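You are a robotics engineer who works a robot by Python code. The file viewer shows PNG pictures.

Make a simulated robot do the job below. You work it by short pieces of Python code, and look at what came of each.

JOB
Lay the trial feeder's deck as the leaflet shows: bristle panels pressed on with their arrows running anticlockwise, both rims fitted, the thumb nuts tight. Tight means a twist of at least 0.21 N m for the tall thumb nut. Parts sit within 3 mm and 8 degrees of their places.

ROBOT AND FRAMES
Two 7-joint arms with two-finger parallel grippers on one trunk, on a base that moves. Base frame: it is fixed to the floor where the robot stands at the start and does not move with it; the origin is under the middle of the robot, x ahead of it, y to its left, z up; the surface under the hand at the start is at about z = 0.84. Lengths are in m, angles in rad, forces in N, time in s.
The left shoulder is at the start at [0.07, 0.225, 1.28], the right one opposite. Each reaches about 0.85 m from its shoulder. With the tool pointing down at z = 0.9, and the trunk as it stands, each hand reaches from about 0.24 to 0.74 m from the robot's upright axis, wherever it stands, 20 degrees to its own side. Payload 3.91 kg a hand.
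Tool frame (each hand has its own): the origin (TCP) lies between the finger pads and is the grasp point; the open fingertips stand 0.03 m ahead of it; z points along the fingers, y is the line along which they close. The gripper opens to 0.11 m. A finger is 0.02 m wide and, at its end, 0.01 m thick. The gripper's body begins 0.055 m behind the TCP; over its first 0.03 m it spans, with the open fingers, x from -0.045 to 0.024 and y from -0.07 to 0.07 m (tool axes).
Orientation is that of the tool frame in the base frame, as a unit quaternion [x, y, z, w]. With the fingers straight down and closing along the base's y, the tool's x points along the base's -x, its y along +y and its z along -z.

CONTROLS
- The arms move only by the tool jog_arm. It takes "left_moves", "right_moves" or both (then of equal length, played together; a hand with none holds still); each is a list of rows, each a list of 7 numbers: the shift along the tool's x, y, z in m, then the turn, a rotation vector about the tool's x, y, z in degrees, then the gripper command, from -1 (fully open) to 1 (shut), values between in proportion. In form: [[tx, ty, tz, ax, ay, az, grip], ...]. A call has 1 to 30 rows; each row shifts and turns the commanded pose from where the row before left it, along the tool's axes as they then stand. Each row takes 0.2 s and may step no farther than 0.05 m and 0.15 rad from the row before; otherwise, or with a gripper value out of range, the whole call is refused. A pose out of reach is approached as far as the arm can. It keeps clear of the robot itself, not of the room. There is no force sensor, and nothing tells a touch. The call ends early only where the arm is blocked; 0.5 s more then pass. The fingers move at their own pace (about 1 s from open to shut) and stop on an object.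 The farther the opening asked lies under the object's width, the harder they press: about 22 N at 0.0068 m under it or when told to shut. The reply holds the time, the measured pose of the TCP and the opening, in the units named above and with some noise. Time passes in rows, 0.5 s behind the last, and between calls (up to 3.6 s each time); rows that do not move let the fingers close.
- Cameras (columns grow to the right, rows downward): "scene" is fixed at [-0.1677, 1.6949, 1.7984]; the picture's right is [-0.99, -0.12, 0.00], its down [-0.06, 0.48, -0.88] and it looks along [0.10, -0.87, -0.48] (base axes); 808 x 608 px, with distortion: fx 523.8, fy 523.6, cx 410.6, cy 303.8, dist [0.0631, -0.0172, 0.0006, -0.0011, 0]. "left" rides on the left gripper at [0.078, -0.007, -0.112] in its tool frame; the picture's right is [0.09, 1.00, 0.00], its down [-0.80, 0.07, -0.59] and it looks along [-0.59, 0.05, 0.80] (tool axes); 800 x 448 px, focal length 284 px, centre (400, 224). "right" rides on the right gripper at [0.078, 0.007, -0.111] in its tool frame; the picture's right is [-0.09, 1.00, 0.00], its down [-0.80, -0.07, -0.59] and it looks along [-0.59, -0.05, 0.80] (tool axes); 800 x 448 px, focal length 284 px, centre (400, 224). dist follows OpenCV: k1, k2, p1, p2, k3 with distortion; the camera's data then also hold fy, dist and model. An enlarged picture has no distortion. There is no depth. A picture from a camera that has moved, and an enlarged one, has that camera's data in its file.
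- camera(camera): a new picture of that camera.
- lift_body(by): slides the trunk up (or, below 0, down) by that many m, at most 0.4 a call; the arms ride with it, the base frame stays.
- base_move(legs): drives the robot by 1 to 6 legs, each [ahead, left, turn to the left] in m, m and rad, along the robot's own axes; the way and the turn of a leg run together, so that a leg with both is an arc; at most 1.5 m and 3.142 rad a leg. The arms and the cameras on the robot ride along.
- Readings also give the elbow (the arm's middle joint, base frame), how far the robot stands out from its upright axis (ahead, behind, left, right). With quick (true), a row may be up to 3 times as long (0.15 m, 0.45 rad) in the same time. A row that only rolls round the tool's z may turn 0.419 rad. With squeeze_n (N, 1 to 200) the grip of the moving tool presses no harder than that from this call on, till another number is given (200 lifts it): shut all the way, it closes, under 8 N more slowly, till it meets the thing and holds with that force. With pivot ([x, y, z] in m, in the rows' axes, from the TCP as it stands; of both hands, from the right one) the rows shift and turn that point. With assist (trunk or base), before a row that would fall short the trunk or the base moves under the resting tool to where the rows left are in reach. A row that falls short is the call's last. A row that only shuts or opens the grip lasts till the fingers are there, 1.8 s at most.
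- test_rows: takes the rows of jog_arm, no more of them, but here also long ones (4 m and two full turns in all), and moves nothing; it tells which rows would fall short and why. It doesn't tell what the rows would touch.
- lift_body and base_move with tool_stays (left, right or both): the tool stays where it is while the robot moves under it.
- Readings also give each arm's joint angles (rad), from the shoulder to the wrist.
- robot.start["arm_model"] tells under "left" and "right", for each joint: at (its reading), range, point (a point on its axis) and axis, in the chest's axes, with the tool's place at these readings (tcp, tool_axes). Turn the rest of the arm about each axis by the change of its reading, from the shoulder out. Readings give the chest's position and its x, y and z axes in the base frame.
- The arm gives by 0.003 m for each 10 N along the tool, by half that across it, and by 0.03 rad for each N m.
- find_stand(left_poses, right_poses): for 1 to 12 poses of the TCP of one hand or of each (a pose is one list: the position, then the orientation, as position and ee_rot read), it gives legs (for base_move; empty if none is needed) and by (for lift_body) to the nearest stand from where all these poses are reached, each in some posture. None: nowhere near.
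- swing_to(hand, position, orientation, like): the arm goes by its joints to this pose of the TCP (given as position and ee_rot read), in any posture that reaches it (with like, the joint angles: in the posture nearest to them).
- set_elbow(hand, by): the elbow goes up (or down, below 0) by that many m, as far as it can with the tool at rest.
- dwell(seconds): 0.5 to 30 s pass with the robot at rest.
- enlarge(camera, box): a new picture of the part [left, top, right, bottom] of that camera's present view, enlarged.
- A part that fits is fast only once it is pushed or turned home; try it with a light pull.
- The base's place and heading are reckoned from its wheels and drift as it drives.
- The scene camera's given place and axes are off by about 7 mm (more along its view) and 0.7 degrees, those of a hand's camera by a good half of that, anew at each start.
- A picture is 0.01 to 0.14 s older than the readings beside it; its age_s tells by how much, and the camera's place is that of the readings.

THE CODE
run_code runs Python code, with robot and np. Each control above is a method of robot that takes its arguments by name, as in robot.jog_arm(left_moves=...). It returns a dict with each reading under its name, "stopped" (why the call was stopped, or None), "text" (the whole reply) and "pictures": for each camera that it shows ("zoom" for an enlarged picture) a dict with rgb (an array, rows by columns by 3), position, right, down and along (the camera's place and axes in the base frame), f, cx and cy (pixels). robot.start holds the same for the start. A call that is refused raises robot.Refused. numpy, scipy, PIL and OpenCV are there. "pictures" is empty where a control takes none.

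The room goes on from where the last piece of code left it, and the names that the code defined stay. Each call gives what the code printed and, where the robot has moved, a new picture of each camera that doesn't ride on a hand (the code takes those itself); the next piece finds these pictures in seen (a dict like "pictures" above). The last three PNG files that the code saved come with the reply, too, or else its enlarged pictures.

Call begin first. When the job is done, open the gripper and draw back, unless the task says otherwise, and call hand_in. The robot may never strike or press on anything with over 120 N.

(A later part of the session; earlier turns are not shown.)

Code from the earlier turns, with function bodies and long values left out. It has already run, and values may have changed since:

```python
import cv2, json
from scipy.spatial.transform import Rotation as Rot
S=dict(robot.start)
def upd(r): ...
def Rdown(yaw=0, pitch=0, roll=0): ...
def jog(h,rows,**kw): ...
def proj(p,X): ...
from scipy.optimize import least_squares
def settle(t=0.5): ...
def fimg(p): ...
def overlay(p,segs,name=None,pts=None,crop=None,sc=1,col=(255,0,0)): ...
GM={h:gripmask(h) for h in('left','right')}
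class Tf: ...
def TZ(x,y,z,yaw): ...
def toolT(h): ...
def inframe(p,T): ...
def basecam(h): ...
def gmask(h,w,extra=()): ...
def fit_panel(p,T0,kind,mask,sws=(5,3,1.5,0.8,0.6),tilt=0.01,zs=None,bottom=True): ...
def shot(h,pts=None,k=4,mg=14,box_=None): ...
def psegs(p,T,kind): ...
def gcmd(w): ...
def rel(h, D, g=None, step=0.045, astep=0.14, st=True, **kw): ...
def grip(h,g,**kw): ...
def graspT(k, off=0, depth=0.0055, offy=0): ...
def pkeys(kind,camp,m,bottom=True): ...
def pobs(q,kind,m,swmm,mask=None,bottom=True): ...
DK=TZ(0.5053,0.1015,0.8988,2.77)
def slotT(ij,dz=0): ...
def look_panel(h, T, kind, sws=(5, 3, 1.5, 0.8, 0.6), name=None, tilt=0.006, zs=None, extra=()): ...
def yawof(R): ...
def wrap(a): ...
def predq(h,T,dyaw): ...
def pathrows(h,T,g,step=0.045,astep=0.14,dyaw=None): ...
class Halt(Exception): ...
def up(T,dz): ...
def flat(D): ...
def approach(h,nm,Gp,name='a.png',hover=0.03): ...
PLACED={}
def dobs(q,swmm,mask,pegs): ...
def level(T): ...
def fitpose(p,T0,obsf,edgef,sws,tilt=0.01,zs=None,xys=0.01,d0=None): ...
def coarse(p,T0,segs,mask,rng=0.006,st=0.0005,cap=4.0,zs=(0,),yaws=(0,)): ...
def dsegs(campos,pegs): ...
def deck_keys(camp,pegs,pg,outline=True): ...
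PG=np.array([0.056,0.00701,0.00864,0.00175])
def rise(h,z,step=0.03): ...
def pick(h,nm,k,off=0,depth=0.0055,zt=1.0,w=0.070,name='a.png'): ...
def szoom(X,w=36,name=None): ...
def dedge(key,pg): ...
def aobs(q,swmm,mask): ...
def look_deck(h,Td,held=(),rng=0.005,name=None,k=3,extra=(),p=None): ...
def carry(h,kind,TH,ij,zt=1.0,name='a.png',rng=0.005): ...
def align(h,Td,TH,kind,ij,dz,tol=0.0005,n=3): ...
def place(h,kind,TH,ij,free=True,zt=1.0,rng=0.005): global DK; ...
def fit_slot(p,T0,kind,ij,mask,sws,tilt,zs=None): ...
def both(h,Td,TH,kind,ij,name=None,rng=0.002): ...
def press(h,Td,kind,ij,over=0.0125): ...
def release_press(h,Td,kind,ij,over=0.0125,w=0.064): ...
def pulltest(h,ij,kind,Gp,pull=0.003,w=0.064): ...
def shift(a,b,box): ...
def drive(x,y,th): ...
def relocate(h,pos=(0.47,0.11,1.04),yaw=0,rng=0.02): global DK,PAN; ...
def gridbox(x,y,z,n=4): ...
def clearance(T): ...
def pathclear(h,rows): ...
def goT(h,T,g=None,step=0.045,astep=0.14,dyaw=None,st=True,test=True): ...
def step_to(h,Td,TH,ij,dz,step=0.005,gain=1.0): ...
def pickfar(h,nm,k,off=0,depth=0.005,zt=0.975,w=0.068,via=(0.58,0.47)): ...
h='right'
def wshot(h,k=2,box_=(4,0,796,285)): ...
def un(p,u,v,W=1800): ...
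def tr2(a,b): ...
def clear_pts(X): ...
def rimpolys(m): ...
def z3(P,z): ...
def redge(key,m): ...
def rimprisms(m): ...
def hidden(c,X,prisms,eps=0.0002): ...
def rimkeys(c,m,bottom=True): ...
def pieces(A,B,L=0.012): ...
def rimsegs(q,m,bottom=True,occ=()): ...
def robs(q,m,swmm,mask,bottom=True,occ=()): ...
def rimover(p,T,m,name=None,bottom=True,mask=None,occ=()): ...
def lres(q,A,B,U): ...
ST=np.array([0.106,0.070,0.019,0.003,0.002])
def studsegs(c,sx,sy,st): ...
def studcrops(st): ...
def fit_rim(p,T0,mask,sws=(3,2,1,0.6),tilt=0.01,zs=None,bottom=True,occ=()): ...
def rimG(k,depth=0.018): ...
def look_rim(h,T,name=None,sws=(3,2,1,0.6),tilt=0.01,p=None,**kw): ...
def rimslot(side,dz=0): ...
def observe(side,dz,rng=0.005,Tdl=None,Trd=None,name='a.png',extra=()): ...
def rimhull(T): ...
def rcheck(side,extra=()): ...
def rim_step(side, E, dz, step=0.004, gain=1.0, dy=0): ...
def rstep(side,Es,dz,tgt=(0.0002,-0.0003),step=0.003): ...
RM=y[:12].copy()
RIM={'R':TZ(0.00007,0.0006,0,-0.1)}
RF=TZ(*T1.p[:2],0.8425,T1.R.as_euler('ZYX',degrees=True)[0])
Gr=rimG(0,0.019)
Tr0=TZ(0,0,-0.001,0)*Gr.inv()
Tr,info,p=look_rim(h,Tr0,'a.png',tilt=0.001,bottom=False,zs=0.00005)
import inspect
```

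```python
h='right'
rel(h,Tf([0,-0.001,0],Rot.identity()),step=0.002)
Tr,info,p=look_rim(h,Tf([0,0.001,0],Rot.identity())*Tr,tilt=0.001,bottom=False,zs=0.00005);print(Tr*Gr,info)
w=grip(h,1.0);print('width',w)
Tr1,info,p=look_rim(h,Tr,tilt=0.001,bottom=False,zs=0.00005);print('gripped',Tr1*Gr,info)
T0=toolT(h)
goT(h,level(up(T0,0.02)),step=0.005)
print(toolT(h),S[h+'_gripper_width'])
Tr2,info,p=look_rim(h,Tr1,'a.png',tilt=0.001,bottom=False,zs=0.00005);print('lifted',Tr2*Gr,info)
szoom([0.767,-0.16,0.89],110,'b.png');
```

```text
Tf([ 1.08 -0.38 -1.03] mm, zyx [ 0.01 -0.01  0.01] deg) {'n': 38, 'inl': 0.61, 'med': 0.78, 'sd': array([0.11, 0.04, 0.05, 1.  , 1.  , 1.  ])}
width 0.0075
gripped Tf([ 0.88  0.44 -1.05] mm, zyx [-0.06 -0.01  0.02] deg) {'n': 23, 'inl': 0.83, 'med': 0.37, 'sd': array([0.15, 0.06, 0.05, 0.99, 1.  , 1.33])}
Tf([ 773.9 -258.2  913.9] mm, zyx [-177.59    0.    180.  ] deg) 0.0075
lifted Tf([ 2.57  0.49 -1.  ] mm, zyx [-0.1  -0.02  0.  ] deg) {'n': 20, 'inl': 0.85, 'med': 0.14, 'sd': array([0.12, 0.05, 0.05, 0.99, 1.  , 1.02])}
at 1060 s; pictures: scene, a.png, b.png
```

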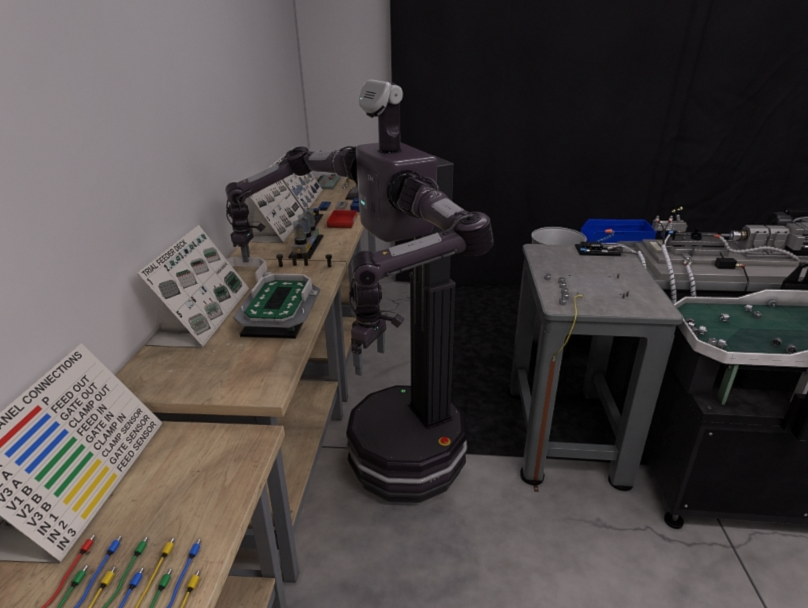

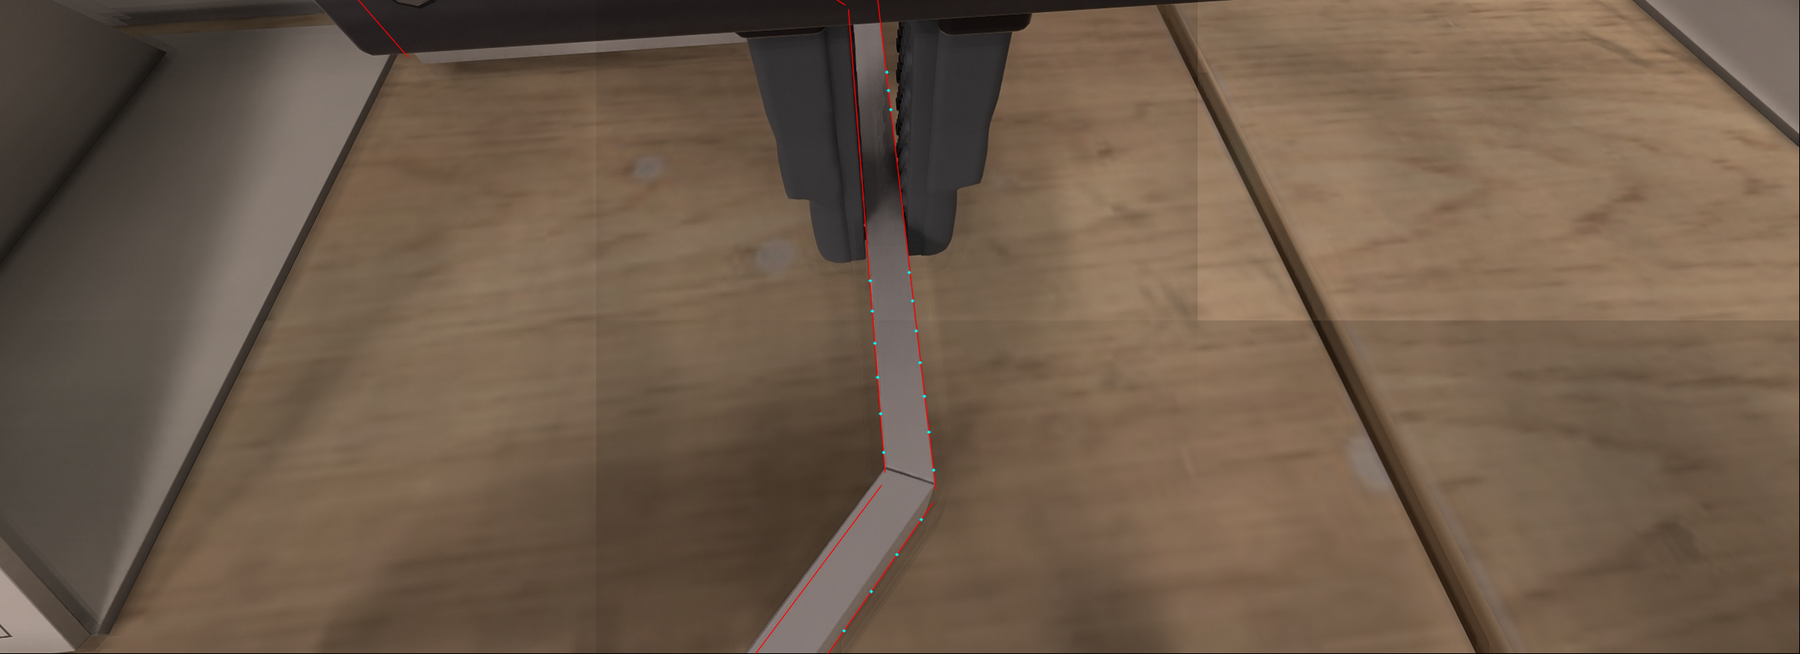

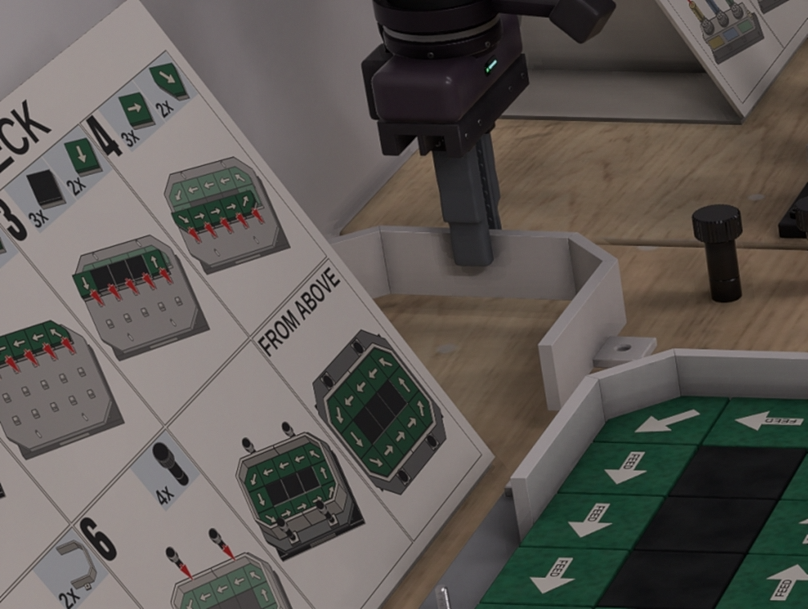

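```python
THr=Tr1
def rimclear(T):
    X=np.concatenate(rimhull(T*THr));
    # densify
    P=[]
    for H in rimhull(T*THr):
        for i in range(len(H)):
            for j in range(i): P+= [H[i]+(H[j]-H[i])*t for t in np.linspace(0,1,7)]
    return {k:round(float(v),3) for k,v in clear_pts(np.array(P)).items()}
T0=toolT(h)
W=[Tf([T0.p[0]-0.008,T0.p[1]-0.005,0.97],Rdown(2.5)),Tf([0.66,-0.262,1.005],Rdown(2.5)),Tf([0.56,-0.24,1.005],Rdown(2.5))]
for T in [T0]+W: print(T,rimclear(T),{k:round(v,3) for k,v in clearance(T).items()})
```

```text
Tf([ 773.9 -258.2  913.9] mm, zyx [-177.59    0.    180.  ] deg) {'leaflet': 0.024, 'valve leaflet': 0.747, 'filter leaflet': 0.313, 'wall': 0.016, 'filter': 0.154} {'leaflet': np.float64(0.099), 'valve leaflet': np.float64(0.823), 'filter leaflet': np.float64(0.246), 'wall': np.float64(0.081), 'filter': np.float64(0.111)}
Tf([ 765.9 -263.2  970. ] mm, zyx [-177.5    0.  -180. ] deg) {'leaflet': 0.029, 'valve leaflet': 0.752, 'filter leaflet': 0.308, 'wall': 0.024, 'filter': 0.146} {'leaflet': np.float64(0.105), 'valve leaflet': np.float64(0.828), 'filter leaflet': np.float64(0.242), 'wall': np.float64(0.089), 'filter': np.float64(0.107)}
Tf([ 660. -262. 1005.] mm, zyx [-177.5    0.  -180. ] deg) {'leaflet': 0.034, 'valve leaflet': 0.747, 'filter leaflet': 0.319, 'wall': 0.13, 'filter': 0.138} {'leaflet': np.float64(0.154), 'valve leaflet': np.float64(0.834), 'filter leaflet': np.float64(0.274), 'wall': np.float64(0.195), 'filter': np.float64(0.073)}
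Tf([ 560. -240. 1005.] mm, zyx [-177.5    0.  -180. ] deg) {'leaflet': 0.101, 'valve leaflet': 0.732, 'filter leaflet': 0.369, 'wall': 0.229, 'filter': 0.165} {'leaflet': np.float64(0.215), 'valve leaflet': np.float64(0.827), 'filter leaflet': np.float64(0.341), 'wall': np.float64(0.294), 'filter': np.float64(0.099)}
at 1060 s; pictures: none, as the robot has not moved
```

```python
goT(h,W[0],step=0.01)
goT(h,W[1],step=0.015)
goT(h,W[2],step=0.02)
print(toolT(h),S[h+'_gripper_width'],np.round(S['right_joint angles'],2))
Tr2,info,p=look_rim(h,THr,'a.png',sws=(1.5,1,0.6),tilt=0.001,bottom=False,zs=0.00005);print('lifted',Tr2*Gr,info)
szoom([0.56,-0.16,0.98],110,'b.png');
```

```text
Tf([ 560.2 -241.  1004.4] mm, zyx [-177.02    0.01  179.77] deg) 0.0075 [ 1.52  1.78 -1.7   2.14 -1.41 -0.09  2.47]
lifted Tf([ 0.56  0.47 -0.98] mm, zyx [-0.14 -0.02 -0.01] deg) {'n': 23, 'inl': 0.61, 'med': 0.52, 'sd': array([0.14, 0.05, 0.05, 1.02, 1.  , 1.39])}
at 1067 s; pictures: scene, a.png, b.png
```

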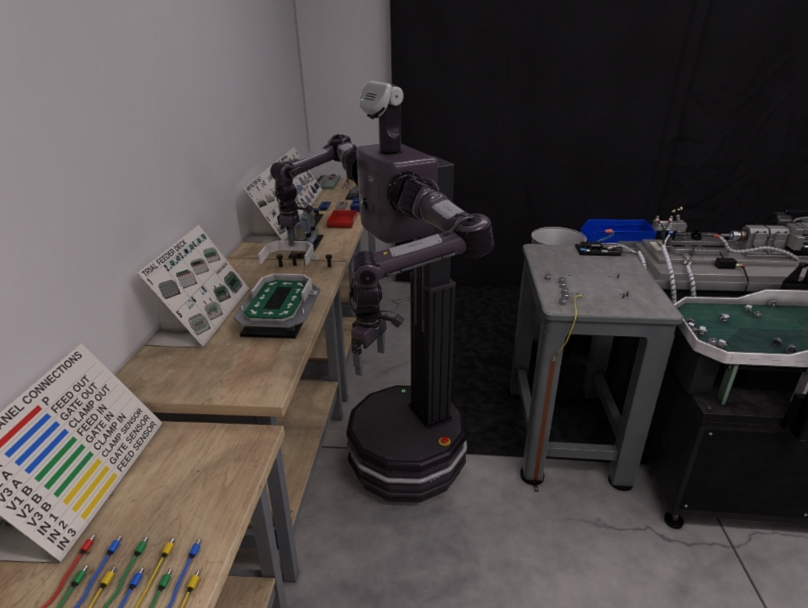

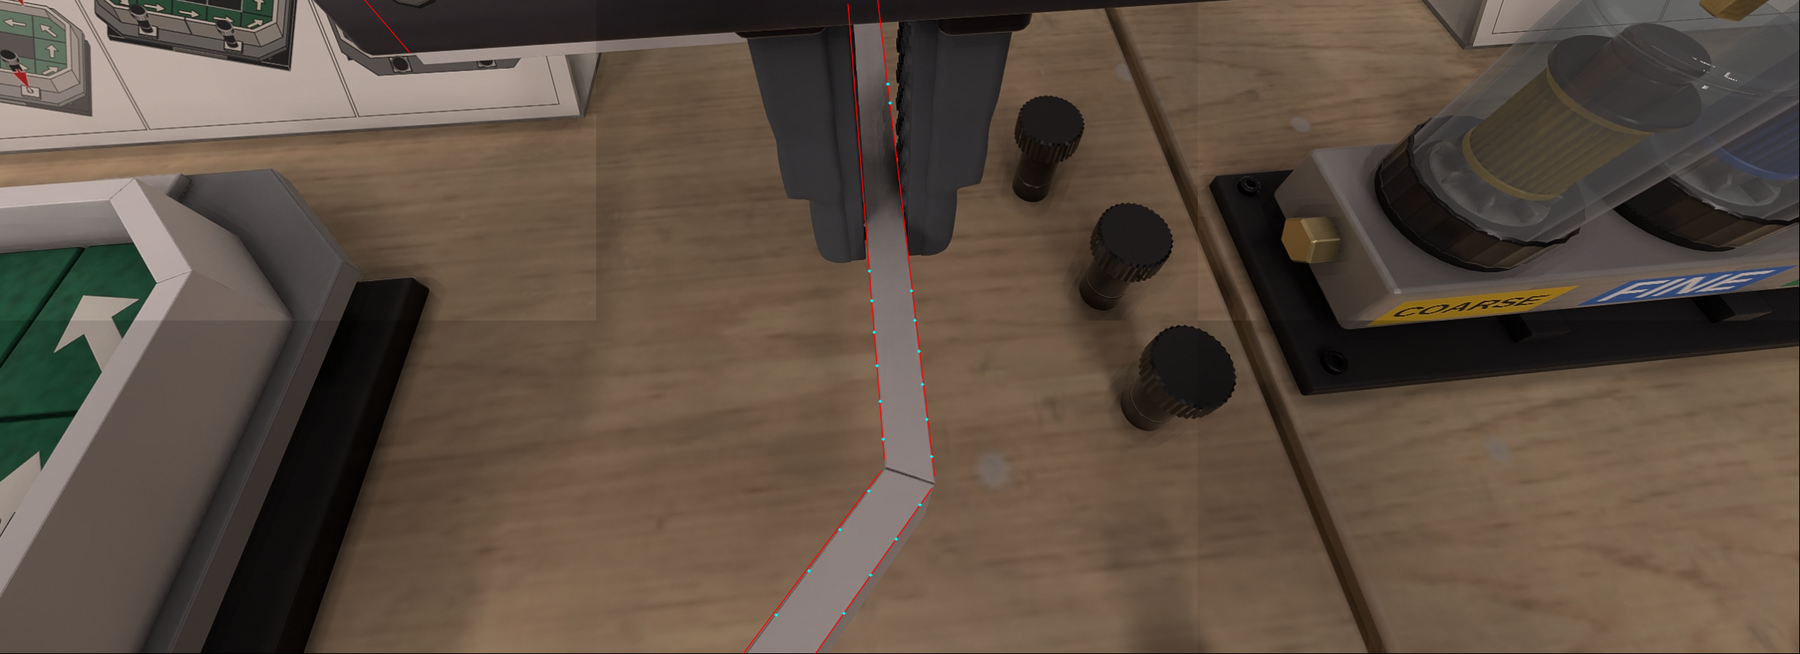

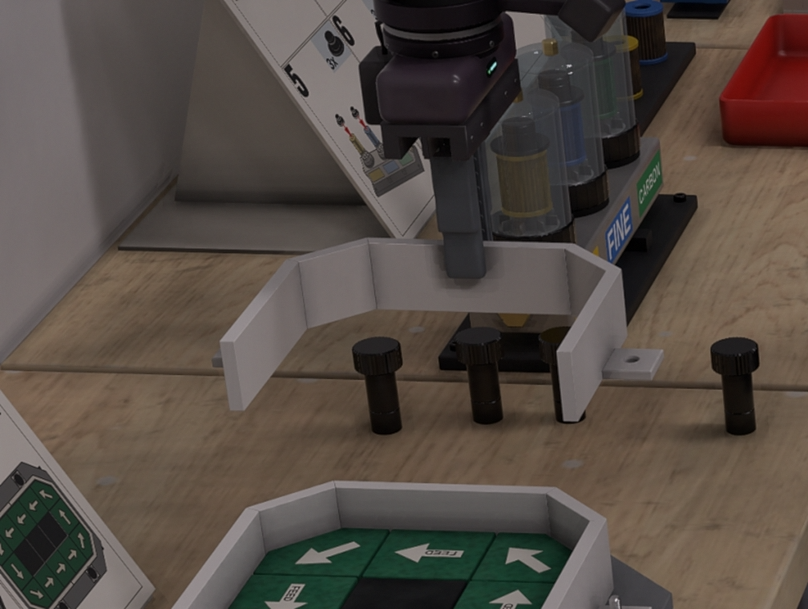

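```python
THr=Tr2
W=[Tf([0.53,-0.16,1.01],Rdown(60)),Tf([0.50,0.0,1.01],Rdown(183)),level(DK*rimslot('L',0.062)*THr.inv())]
for T in W: print(T,rimclear(T),{k:round(float(v),3) for k,v in clearance(T).items()})
goT(h,W[0],step=0.02,astep=0.08,dyaw=wrap(60-yawof(toolT(h).R)))
print(toolT(h),np.round(S['right_joint angles'],2))
goT(h,W[1],step=0.02,astep=0.08,dyaw=wrap(183-yawof(toolT(h).R)))
print(toolT(h),np.round(S['right_joint angles'],2),S[h+'_gripper_width'])
print(toolT('left'))
```

```text
Tf([ 530. -160. 1010.] mm, zyx [-120.    0. -180.] deg) {'leaflet': 0.187, 'valve leaflet': 0.681, 'filter leaflet': 0.444, 'wall': 0.341, 'filter': 0.202} {'leaflet': 0.203, 'valve leaflet': 0.778, 'filter leaflet': 0.431, 'wall': 0.292, 'filter': 0.152}
Tf([ 500.    0. 1010.] mm, zyx [   3.    0. -180.] deg) {'leaflet': 0.13, 'valve leaflet': 0.652, 'filter leaflet': 0.468, 'wall': 0.276, 'filter': 0.266} {'leaflet': 0.204, 'valve leaflet': 0.623, 'filter leaflet': 0.58, 'wall': 0.277, 'filter': 0.342}
Tf([ 499.76  248.59 1010.12] mm, zyx [  2.65   0.   180.  ] deg) {'leaflet': 0.121, 'valve leaflet': 0.421, 'filter leaflet': 0.705, 'wall': 0.264, 'filter': 0.514} {'leaflet': 0.194, 'valve leaflet': 0.411, 'filter leaflet': 0.806, 'wall': 0.265, 'filter': 0.59}
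Tf([ 529.5 -159.2 1009.7] mm, zyx [-120.25   -0.01 -179.74] deg) [ 1.46  1.56 -1.63  2.26 -1.44 -0.11  1.82]
Tf([ 499.6   -1.4 1010.5] mm, zyx [   3.21    0.11 -180.  ] deg) [ 1.8   0.92 -2.    2.14 -1.29 -0.02  0.17] 0.0075
Tf([ 98.6 498.2 968.2] mm, zyx [ 160.19   -0.23 -179.96] deg)
at 1078 s; pictures: scene
```

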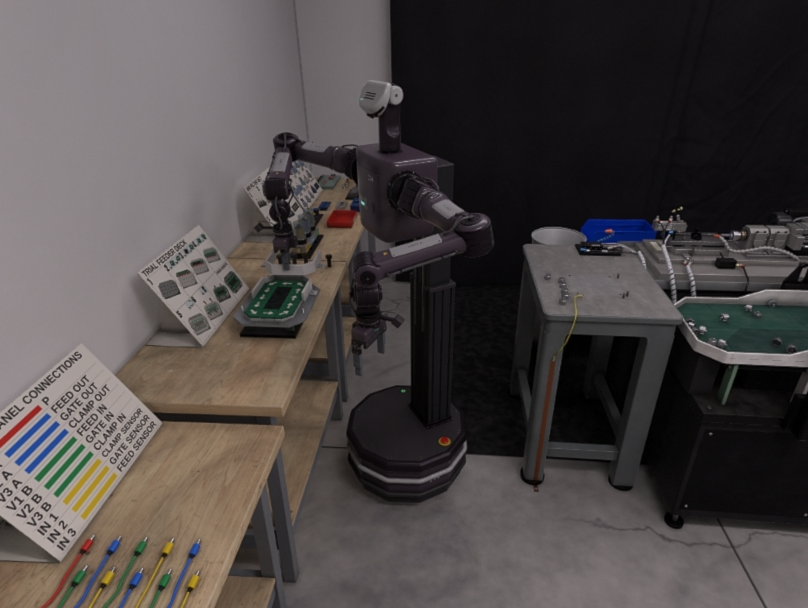

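```python
goT(h,W[2],step=0.02)
RH=rimhull(rimslot('R',0.001))
Tr2,info,p=look_rim(h,THr,'a.png',sws=(1.5,1,0.6),tilt=0.001,bottom=False,zs=0.00005);print('in hand',Tr2*Gr,info)
Td,Es=rcheck('L',extra=RH)
print(toolT(h)*Td, toolT(h))
pz=szoom(DK.ap([0,0.07,0.06]),110,'b.png');
```

```text
in hand Tf([ 0.56  0.54 -0.91] mm, zyx [-0.25 -0.03 -0.03] deg) {'n': 21, 'inl': 0.9, 'med': 0.4, 'sd': array([0.14, 0.05, 0.05, 1.03, 1.  , 1.1 ])}
 right camera: rim in slot Tf([-1.02 -1.58 62.2 ] mm, zyx [ 0.08 -0.06  0.08] deg) 235 1.0
Tf([508.58 102.71 899.38] mm, zyx [ 2.81  0.08 -0.03] deg) Tf([ 501.8  250.2 1011.1] mm, zyx [  2.75   0.12 179.89] deg)
at 1081 s; pictures: scene, a.png, b.png
```

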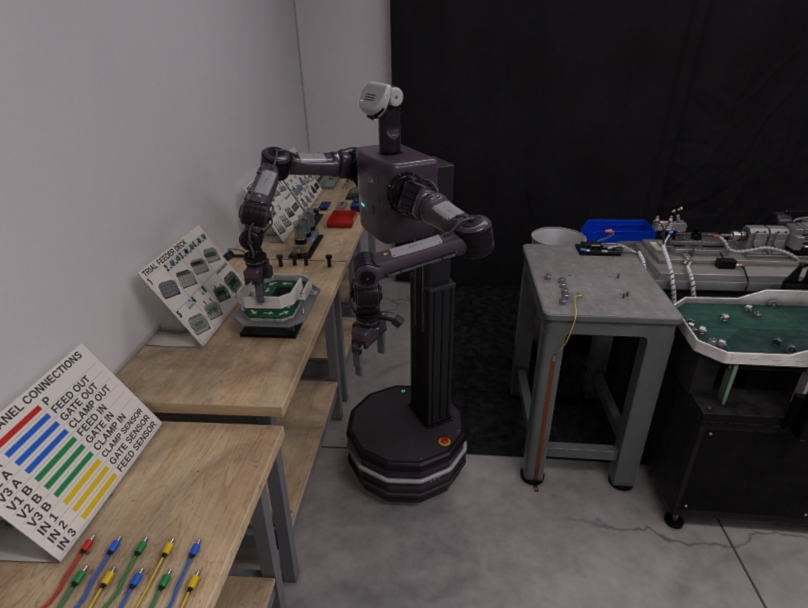

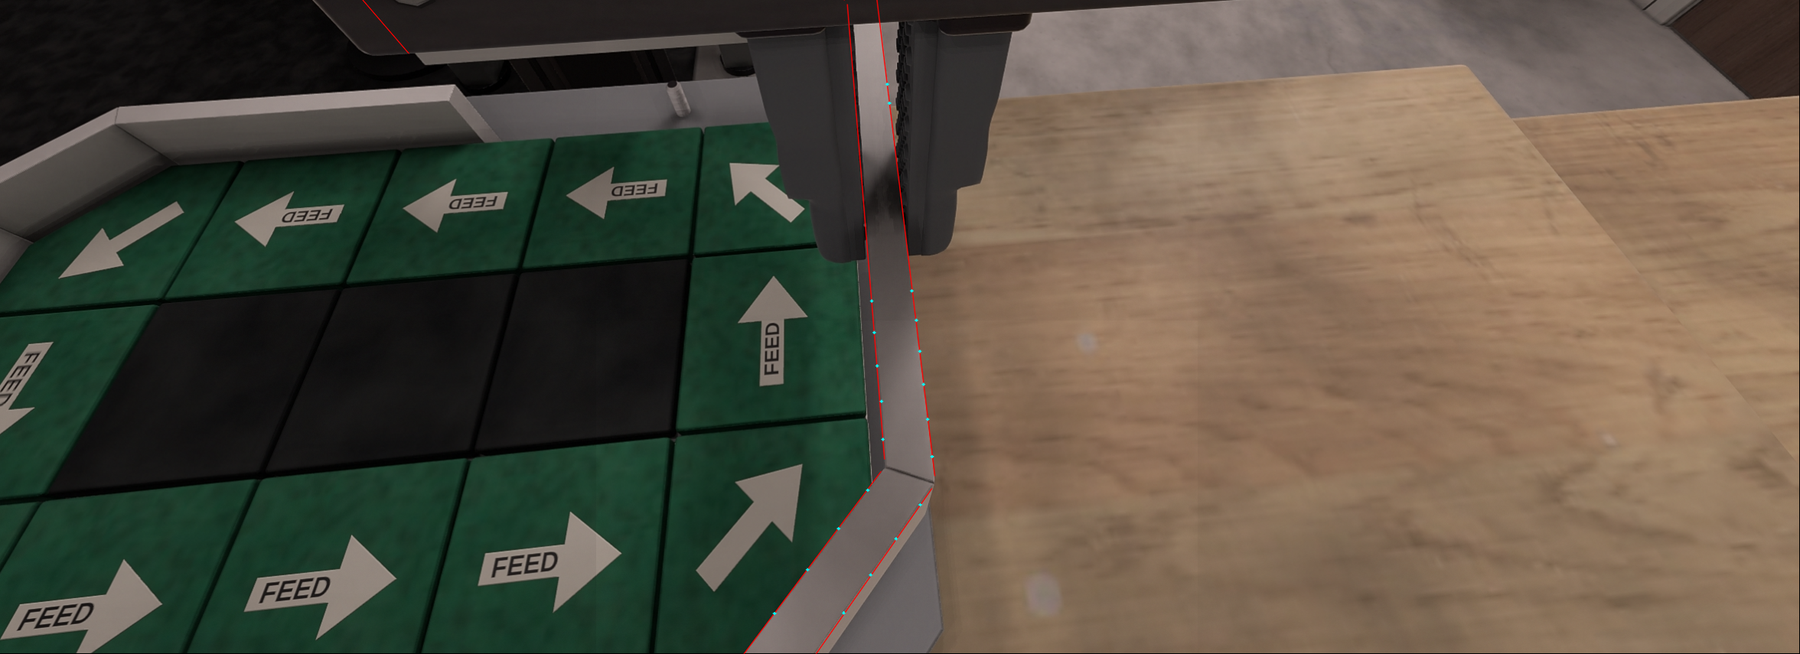

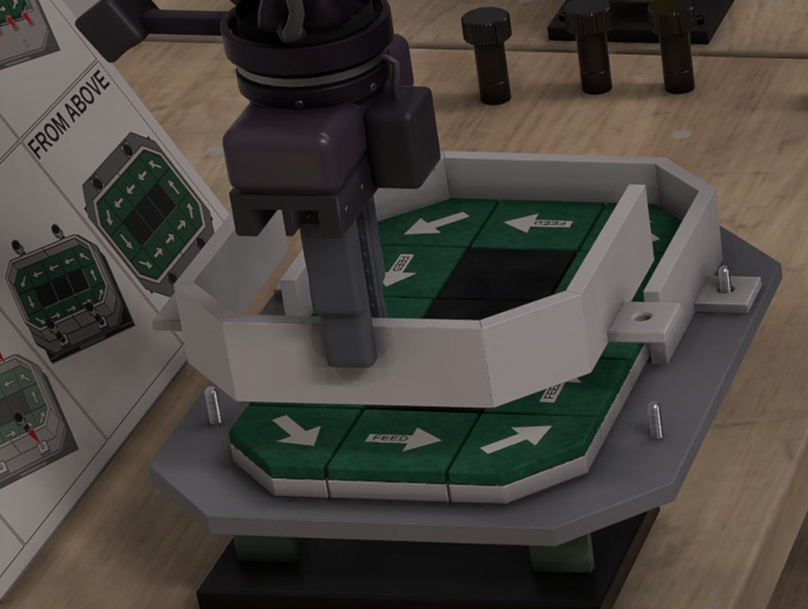

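```python
def notgrip(p,uv,m=None):
    if m is not None and m.shape==p['rgb'].shape[:2] and m.shape!=(448,800):
        u=np.clip(uv[:,0].astype(int),0,m.shape[1]-1);v=np.clip(uv[:,1].astype(int),0,m.shape[0]-1);return m[v,u]==0
    if m is None: m=GM[p['hand']]
    u=np.clip(((uv[:,0]-p['cx'])*283.7/p['f']+400).astype(int),0,799);v=np.clip(((uv[:,1]-p['cy'])*283.7/p['f']+224).astype(int),0,447)
    return m[v,u]==0
def hullmask(p,hulls,dil=5):
    m=np.zeros(p['rgb'].shape[:2],np.uint8)
    for H in hulls: cv2.fillConvexPoly(m,cv2.convexHull(proj(p,H).astype(np.int32)),1)
    return cv2.dilate(m,np.ones((2*dil+1,2*dil+1),np.uint8))
def boxpts(x0,x1,y0,y1,z0,z1): return np.array([[x,y,z] for x in(x0,x1) for y in(y0,y1) for z in(z0,z1)])
def handhulls(T,w):
    return [T.ap(boxpts(-0.016,0.016,-w/2-0.022,w/2+0.022,-0.06,0.031)),T.ap(boxpts(-0.046,0.03,-0.072,0.072,-0.2,-0.05))]
# rough offset of the scene picture: compare a few points by eye
segs=[]
q=inframe(pz,DK)
for sx in(1,-1):
    for sy in(1,-1): segs+=studsegs(q['position'],sx,sy,ST)
for ij,(kd,T) in PLACED.items():
    if kd!='k':
        for j in range(7): segs.append(dedge(('q',ij,j),PG))
overlay(q,segs,'a.png',sc=2);
print(proj(q,np.array([[-0.106,0.07,0.019],[0.106,0.07,0.019],[-0.106,-0.07,0.019]])))
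```

```text
[[628.6687 390.786 ]
 [187.6522 375.9271]
 [699.3237 255.4572]]
at 1081 s; pictures: a.png
```

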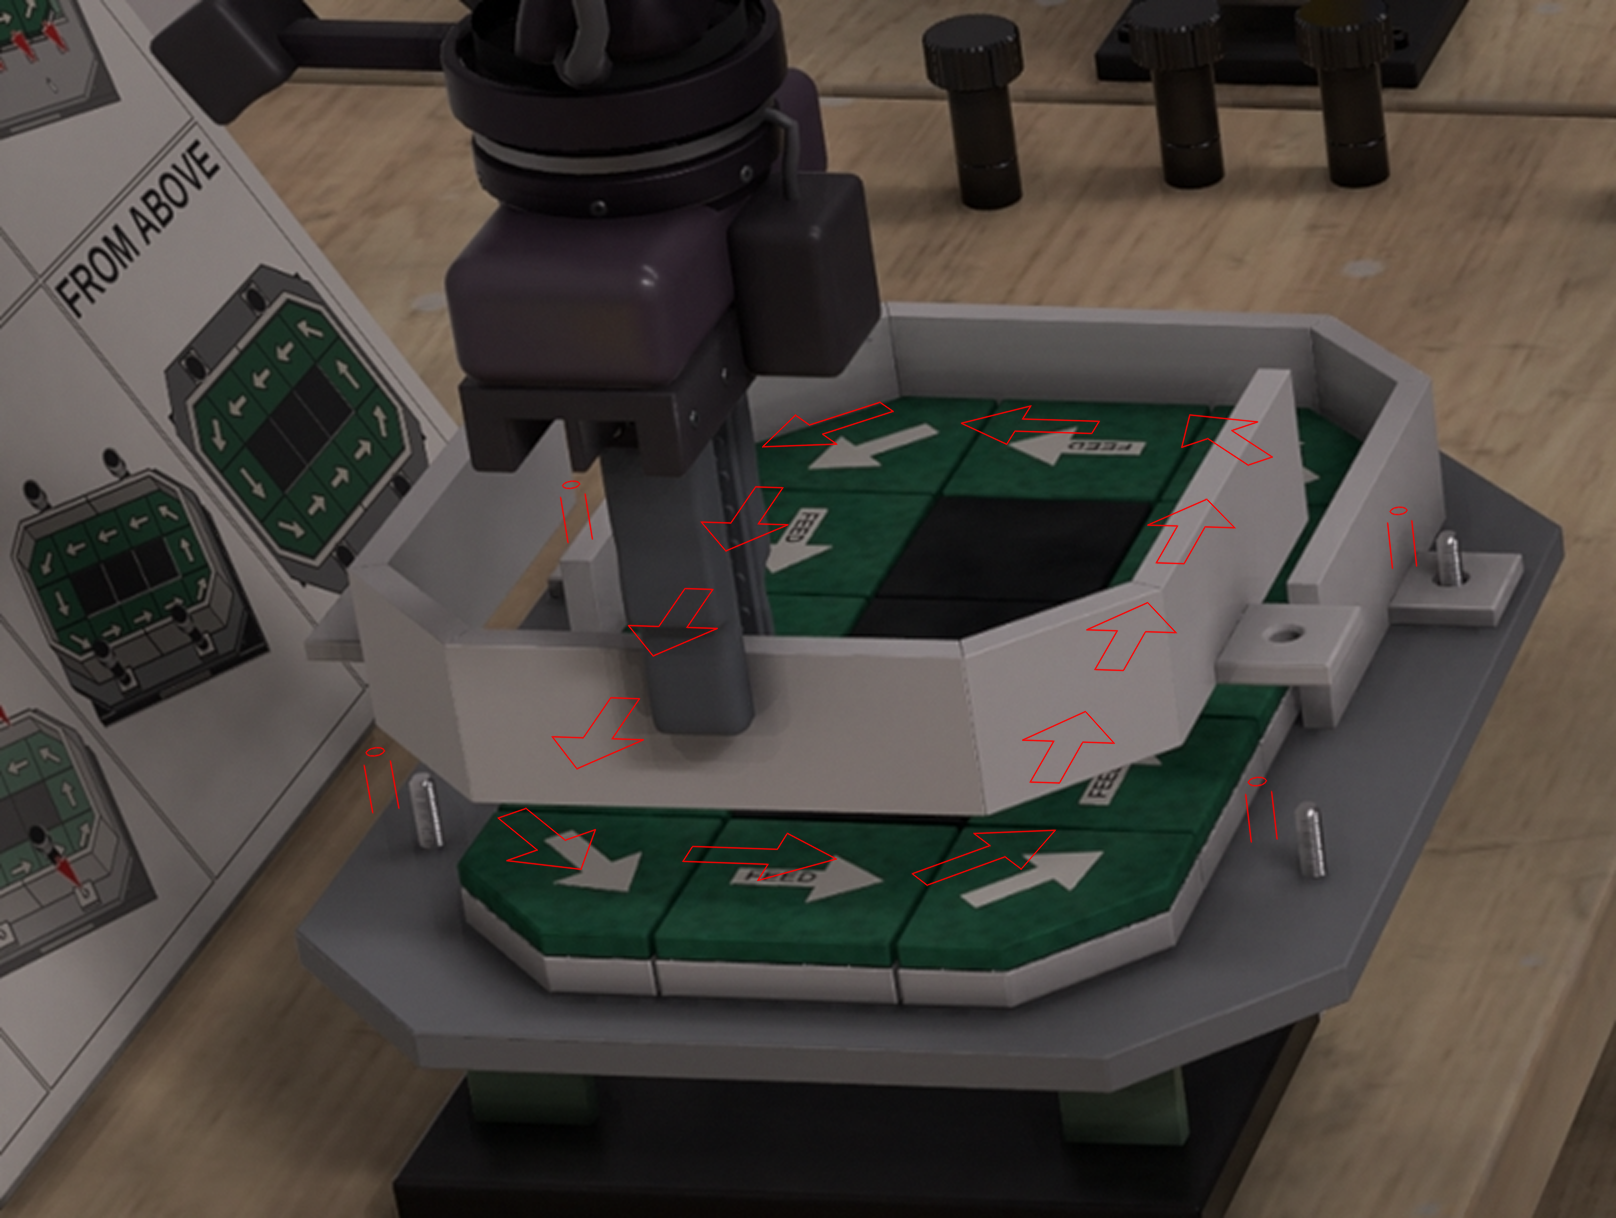

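```python
def rotcam(p,rv):
    M=np.array([p['right'],p['down'],p['along']]).T;u,_,vt=np.linalg.svd(M);M=u@vt
    q=dict(p);q['right'],q['down'],q['along']=(M@Rot.from_rotvec(rv).as_matrix()).T;return q
p1=rotcam(pz,[11/3852,-24/3852,0])
Trw=DK*rimslot('L')*Es
occl=rimhull(Trw)+handhulls(Trw*THr.inv(),0.008)+[DK.ap(P) for P in RH]
m0=hullmask(p1,occl,4)
def sobs(q,sw,m0):
    return aobs(q,sw,m0)+dobs(q,sw,m0,[])
Tds,info=fitpose(p1,DK,lambda q,sw:sobs(q,sw,m0),lambda k:dedge(k,PG),(3,2,1.3,0.8),tilt=0.006,zs=0.005,xys=0.005);print(DK.inv()*Tds,info)
# scene camera in the deck frame
qd=inframe(p1,Tds)
segs=[]
for sx in(1,-1):
    for sy in(1,-1): segs+=studsegs(qd['position'],sx,sy,ST)
for ij,(kd,T) in PLACED.items():
    if kd!='k':
        for j in range(7): segs.append(dedge(('q',ij,j),PG))
E0=rimslot('L')*Es
qr=inframe(qd,E0)
segs+=[(E0.ap(a),E0.ap(b)) for k,a,b in rimsegs(qr,RM,True,())]
overlay(qd,segs,'a.png',sc=2,pts=2*np.concatenate([e[:,:2] for k,e in sobs(qd,0.8,m0)])/2);
```

```text
Tf([-3.03 11.09  6.27] mm, zyx [ 0.12 -0.09  0.06] deg) {'n': 107, 'inl': 1.0, 'med': 0.18, 'sd': array([0.5 , 1.27, 0.66, 0.93, 0.7 , 0.91])}
at 1081 s; pictures: a.png
```

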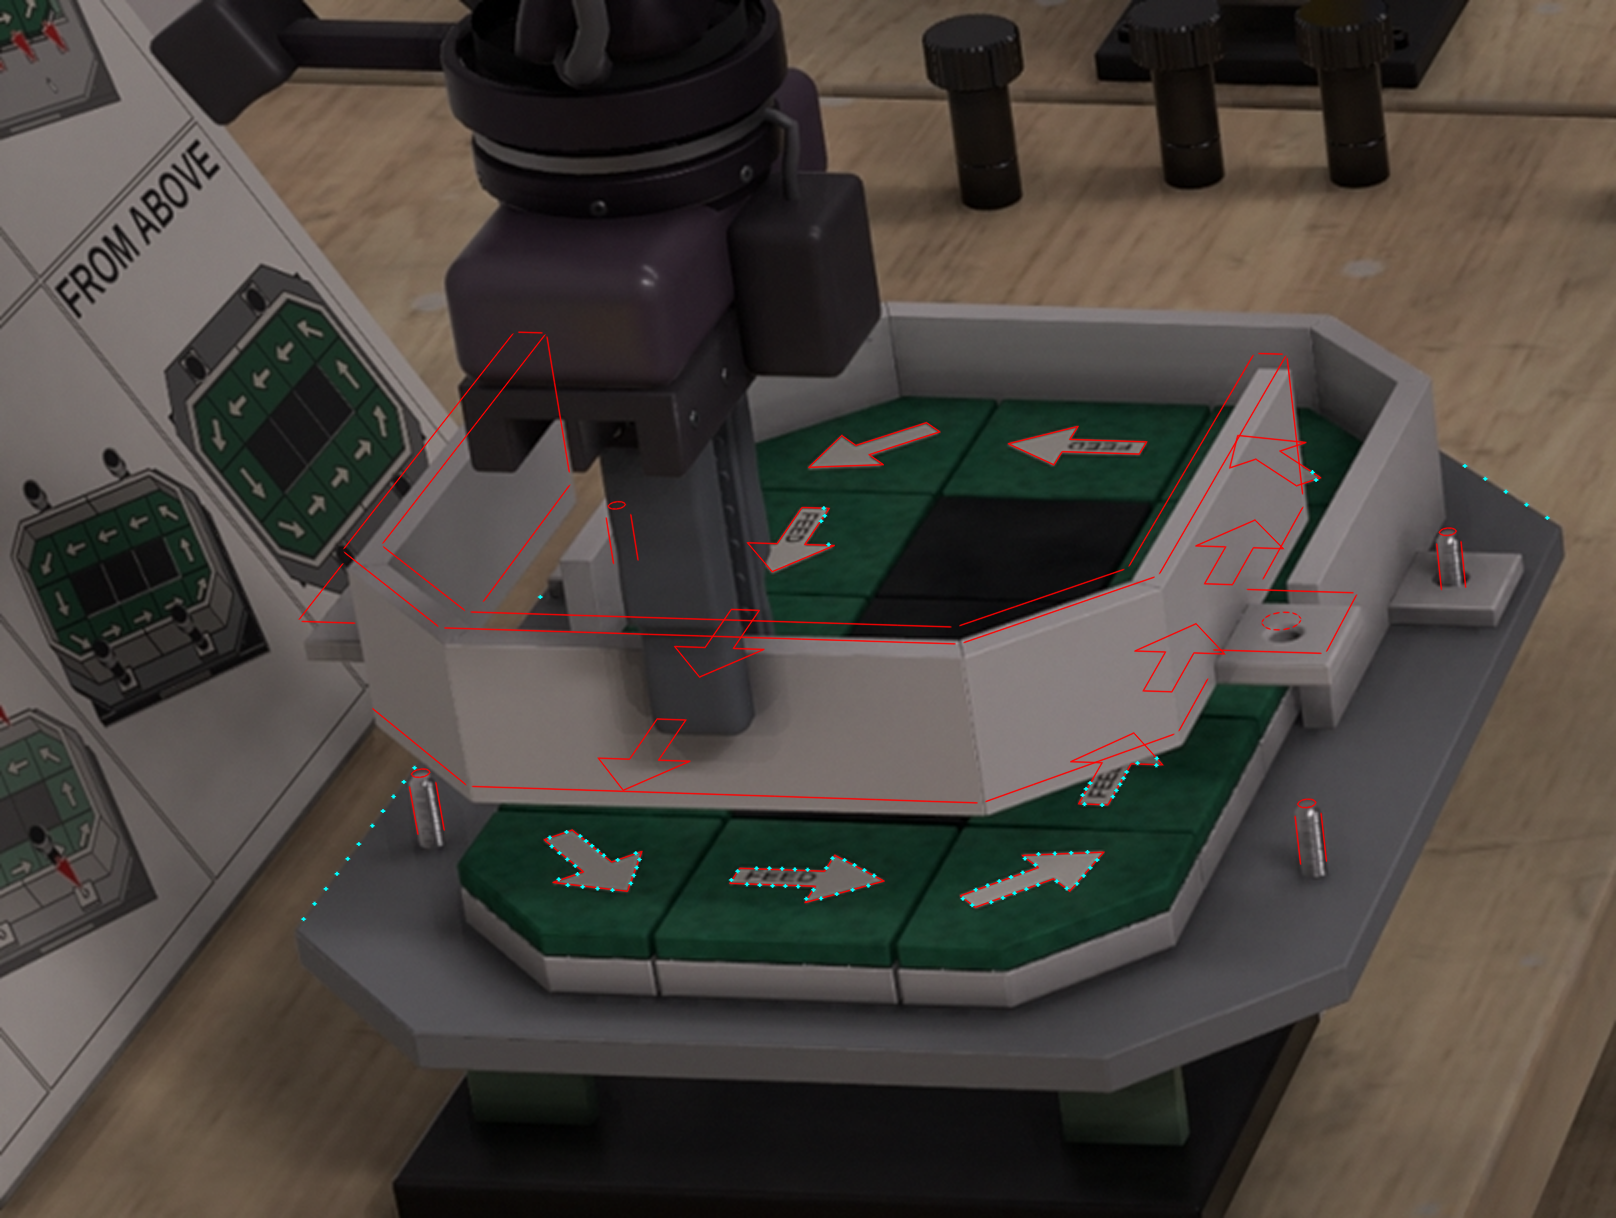

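```python
def jointfit(views,T0,edgef,sws,prior=(0.01,0.01,0.01,0.03,0.03,0.03)):
    # views: list of (picture in the common frame, obsf(q,sw), sigma px)
    d=np.zeros(6)
    for p,_,_ in views: fimg(p)
    for sw in sws:
        data=[]
        for p,obsf,sg in views:
            ob=obsf(inframe(p,T0.d(d)),sw)
            if not ob: continue
            A=np.concatenate([np.repeat(edgef(k)[0][None],len(e),0) for k,e in ob]);B=np.concatenate([np.repeat(edgef(k)[1][None],len(e),0) for k,e in ob]);U=np.concatenate([e[:,:2] for k,e in ob])
            data.append((p,A,B,U,sg))
        def res(d):
            out=[]
            for p,A,B,U,sg in data:
                q=inframe(p,T0.d(d));n=np.cross(A-q['position'],B-q['position']);a=n@q['right'];b=n@q['down'];c=n@q['along']
                out.append((a*(U[:,0]-q['cx'])+b*(U[:,1]-q['cy'])+c*q['f'])/np.hypot(a,b)/sg)
            return out
        s=least_squares(lambda d:np.r_[np.concatenate(res(d))/max(1,sw),d/np.array(prior)],d,loss='soft_l1' if sw>1.1 else 'cauchy',x_scale=0.001,max_nfev=30);d=s.x
    sd=np.sqrt(np.diag(np.linalg.pinv(s.jac.T@s.jac)))
    return T0.d(d),dict(n=[len(r) for r in res(d)],med=[round(float(np.median(np.abs(r))),2) for r in res(d)],sd=np.round(sd*1000,2))
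ph=shot(h,k=3,box_=[6,0,790,285]);mh=gmask(h,S[h+'_gripper_width'])
qs=inframe(qd,Td.inv())  # scene camera in the tool frame
ms=hullmask(qs,handhulls(Tf([0,0,0],Rot.identity()),0.008),4)
T0=THr*TZ(0,0,-0.0035,0)
Tj,info=jointfit([(ph,lambda q,sw:robs(q,RM,min(sw,1.5),mh,False,()),0.7),(qs,lambda q,sw:robs(q,RM,sw,ms,True,()),0.35)],T0,lambda k:redge(k,RM),(2,1.5,1,0.8))
print(Tj*Gr,info);print('in slot',rimslot('L').inv()*Td.inv()*Tj)
q=inframe(qs,Tj);overlay(q,[s[1:] for s in rimsegs(q,RM,True,())],'a.png',sc=2,pts=np.concatenate([e[:,:2] for k,e in robs(q,RM,0.8,ms,True,())]));
rimover(ph,Tj,RM,'b.png',mask=mh,bottom=True);
```

```text
Traceback (most recent call last):
  File "code112", line 21, in <module>
    ph=shot(h,k=3,box_=[6,0,790,285]);mh=gmask(h,S[h+'_gripper_width'])
                                         ~~~~~^^^^^^^^^^^^^^^^^^^^^^^^^
  File "code35", line 24, in gmask
    hullmask(m,h,box((-0.0105,0.0105),(s*(w/2-0.0003),s*(w/2+0.011)),(0.0303,0.0)))
    ~~~~~~~~^^^^^^^^^^^^^^^^^^^^^^^^^^^^^^^^^^^^^^^^^^^^^^^^^^^^^^^^^^^^^^^^^^^^^^^
  File "code110", line 8, in hullmask
    m=np.zeros(p['rgb'].shape[:2],np.uint8)
               ~^^^^^^^
IndexError: only integers, slices (`:`), ellipsis (`...`), numpy.newaxis (`None`) and integer or boolean arrays are valid indices
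at 1081 s; pictures: 2814_zoom.png, 2815_zoom.png, 2816_zoom.png
```

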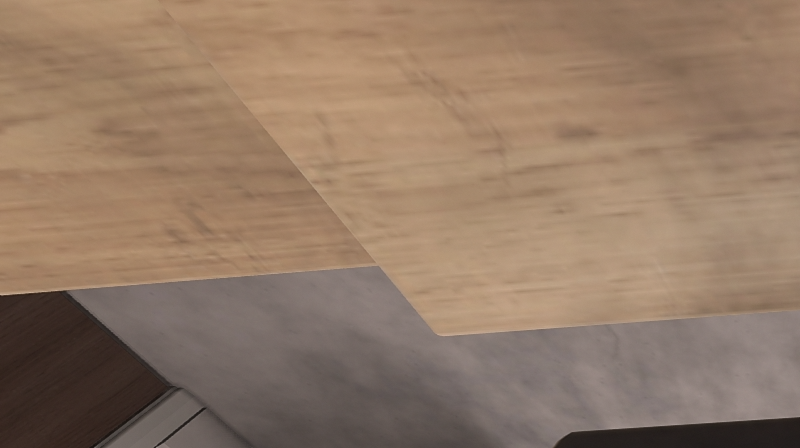

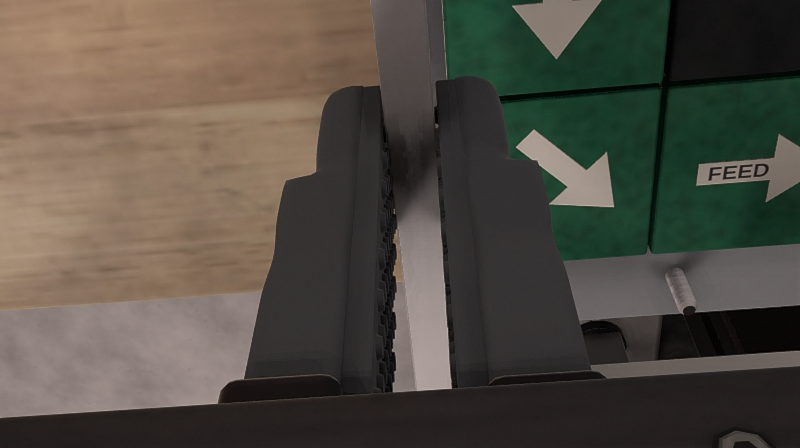

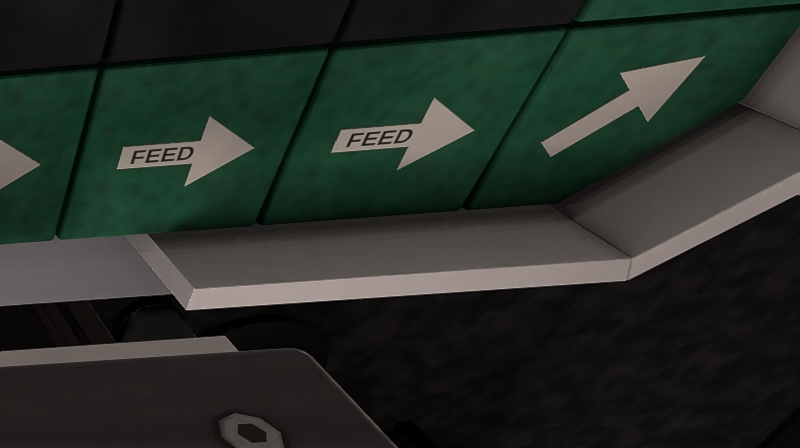

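```python
pmask=hullmask
def hullmask(m,h,P):
    c=basecam(h);P=np.array(P);a=(P-c['position'])@c['along']
    if a.min()<0.01: return
    uv=proj(c,P);cv2.fillConvexPoly(m,cv2.convexHull(np.clip(uv-0.5,-5000,5000).round().astype(np.int32)),1)
mh=gmask(h,S[h+'_gripper_width'])
qs=inframe(qd,Td.inv())  # scene camera in the tool frame
ms=pmask(qs,handhulls(Tf([0,0,0],Rot.identity()),0.008),4)
T0=THr*TZ(0,0,-0.0035,0)
Tj,info=jointfit([(ph,lambda q,sw:robs(q,RM,min(sw,1.5),mh,False,()),0.7),(qs,lambda q,sw:robs(q,RM,sw,ms,True,()),0.35)],T0,lambda k:redge(k,RM),(2,1.5,1,0.8))
print(Tj*Gr,info);print('in slot',rimslot('L').inv()*Td.inv()*Tj)
q=inframe(qs,Tj);overlay(q,[s[1:] for s in rimsegs(q,RM,True,())],'a.png',sc=2,pts=np.concatenate([e[:,:2] for k,e in robs(q,RM,0.8,ms,True,())]));
rimover(ph,Tj,RM,'b.png',mask=mh,bottom=True);
```

```text
Tf([0.09 0.4  2.6 ] mm, zyx [-0.14 -0.42  0.36] deg) {'n': [25, 173], 'med': [0.78, 0.6], 'sd': array([0.08, 0.06, 0.1 , 0.78, 0.55, 0.89])}
in slot Tf([-0.19 -1.96 57.69] mm, zyx [ 0.09 -0.46 -0.29] deg)
at 1081 s; pictures: a.png, b.png
```

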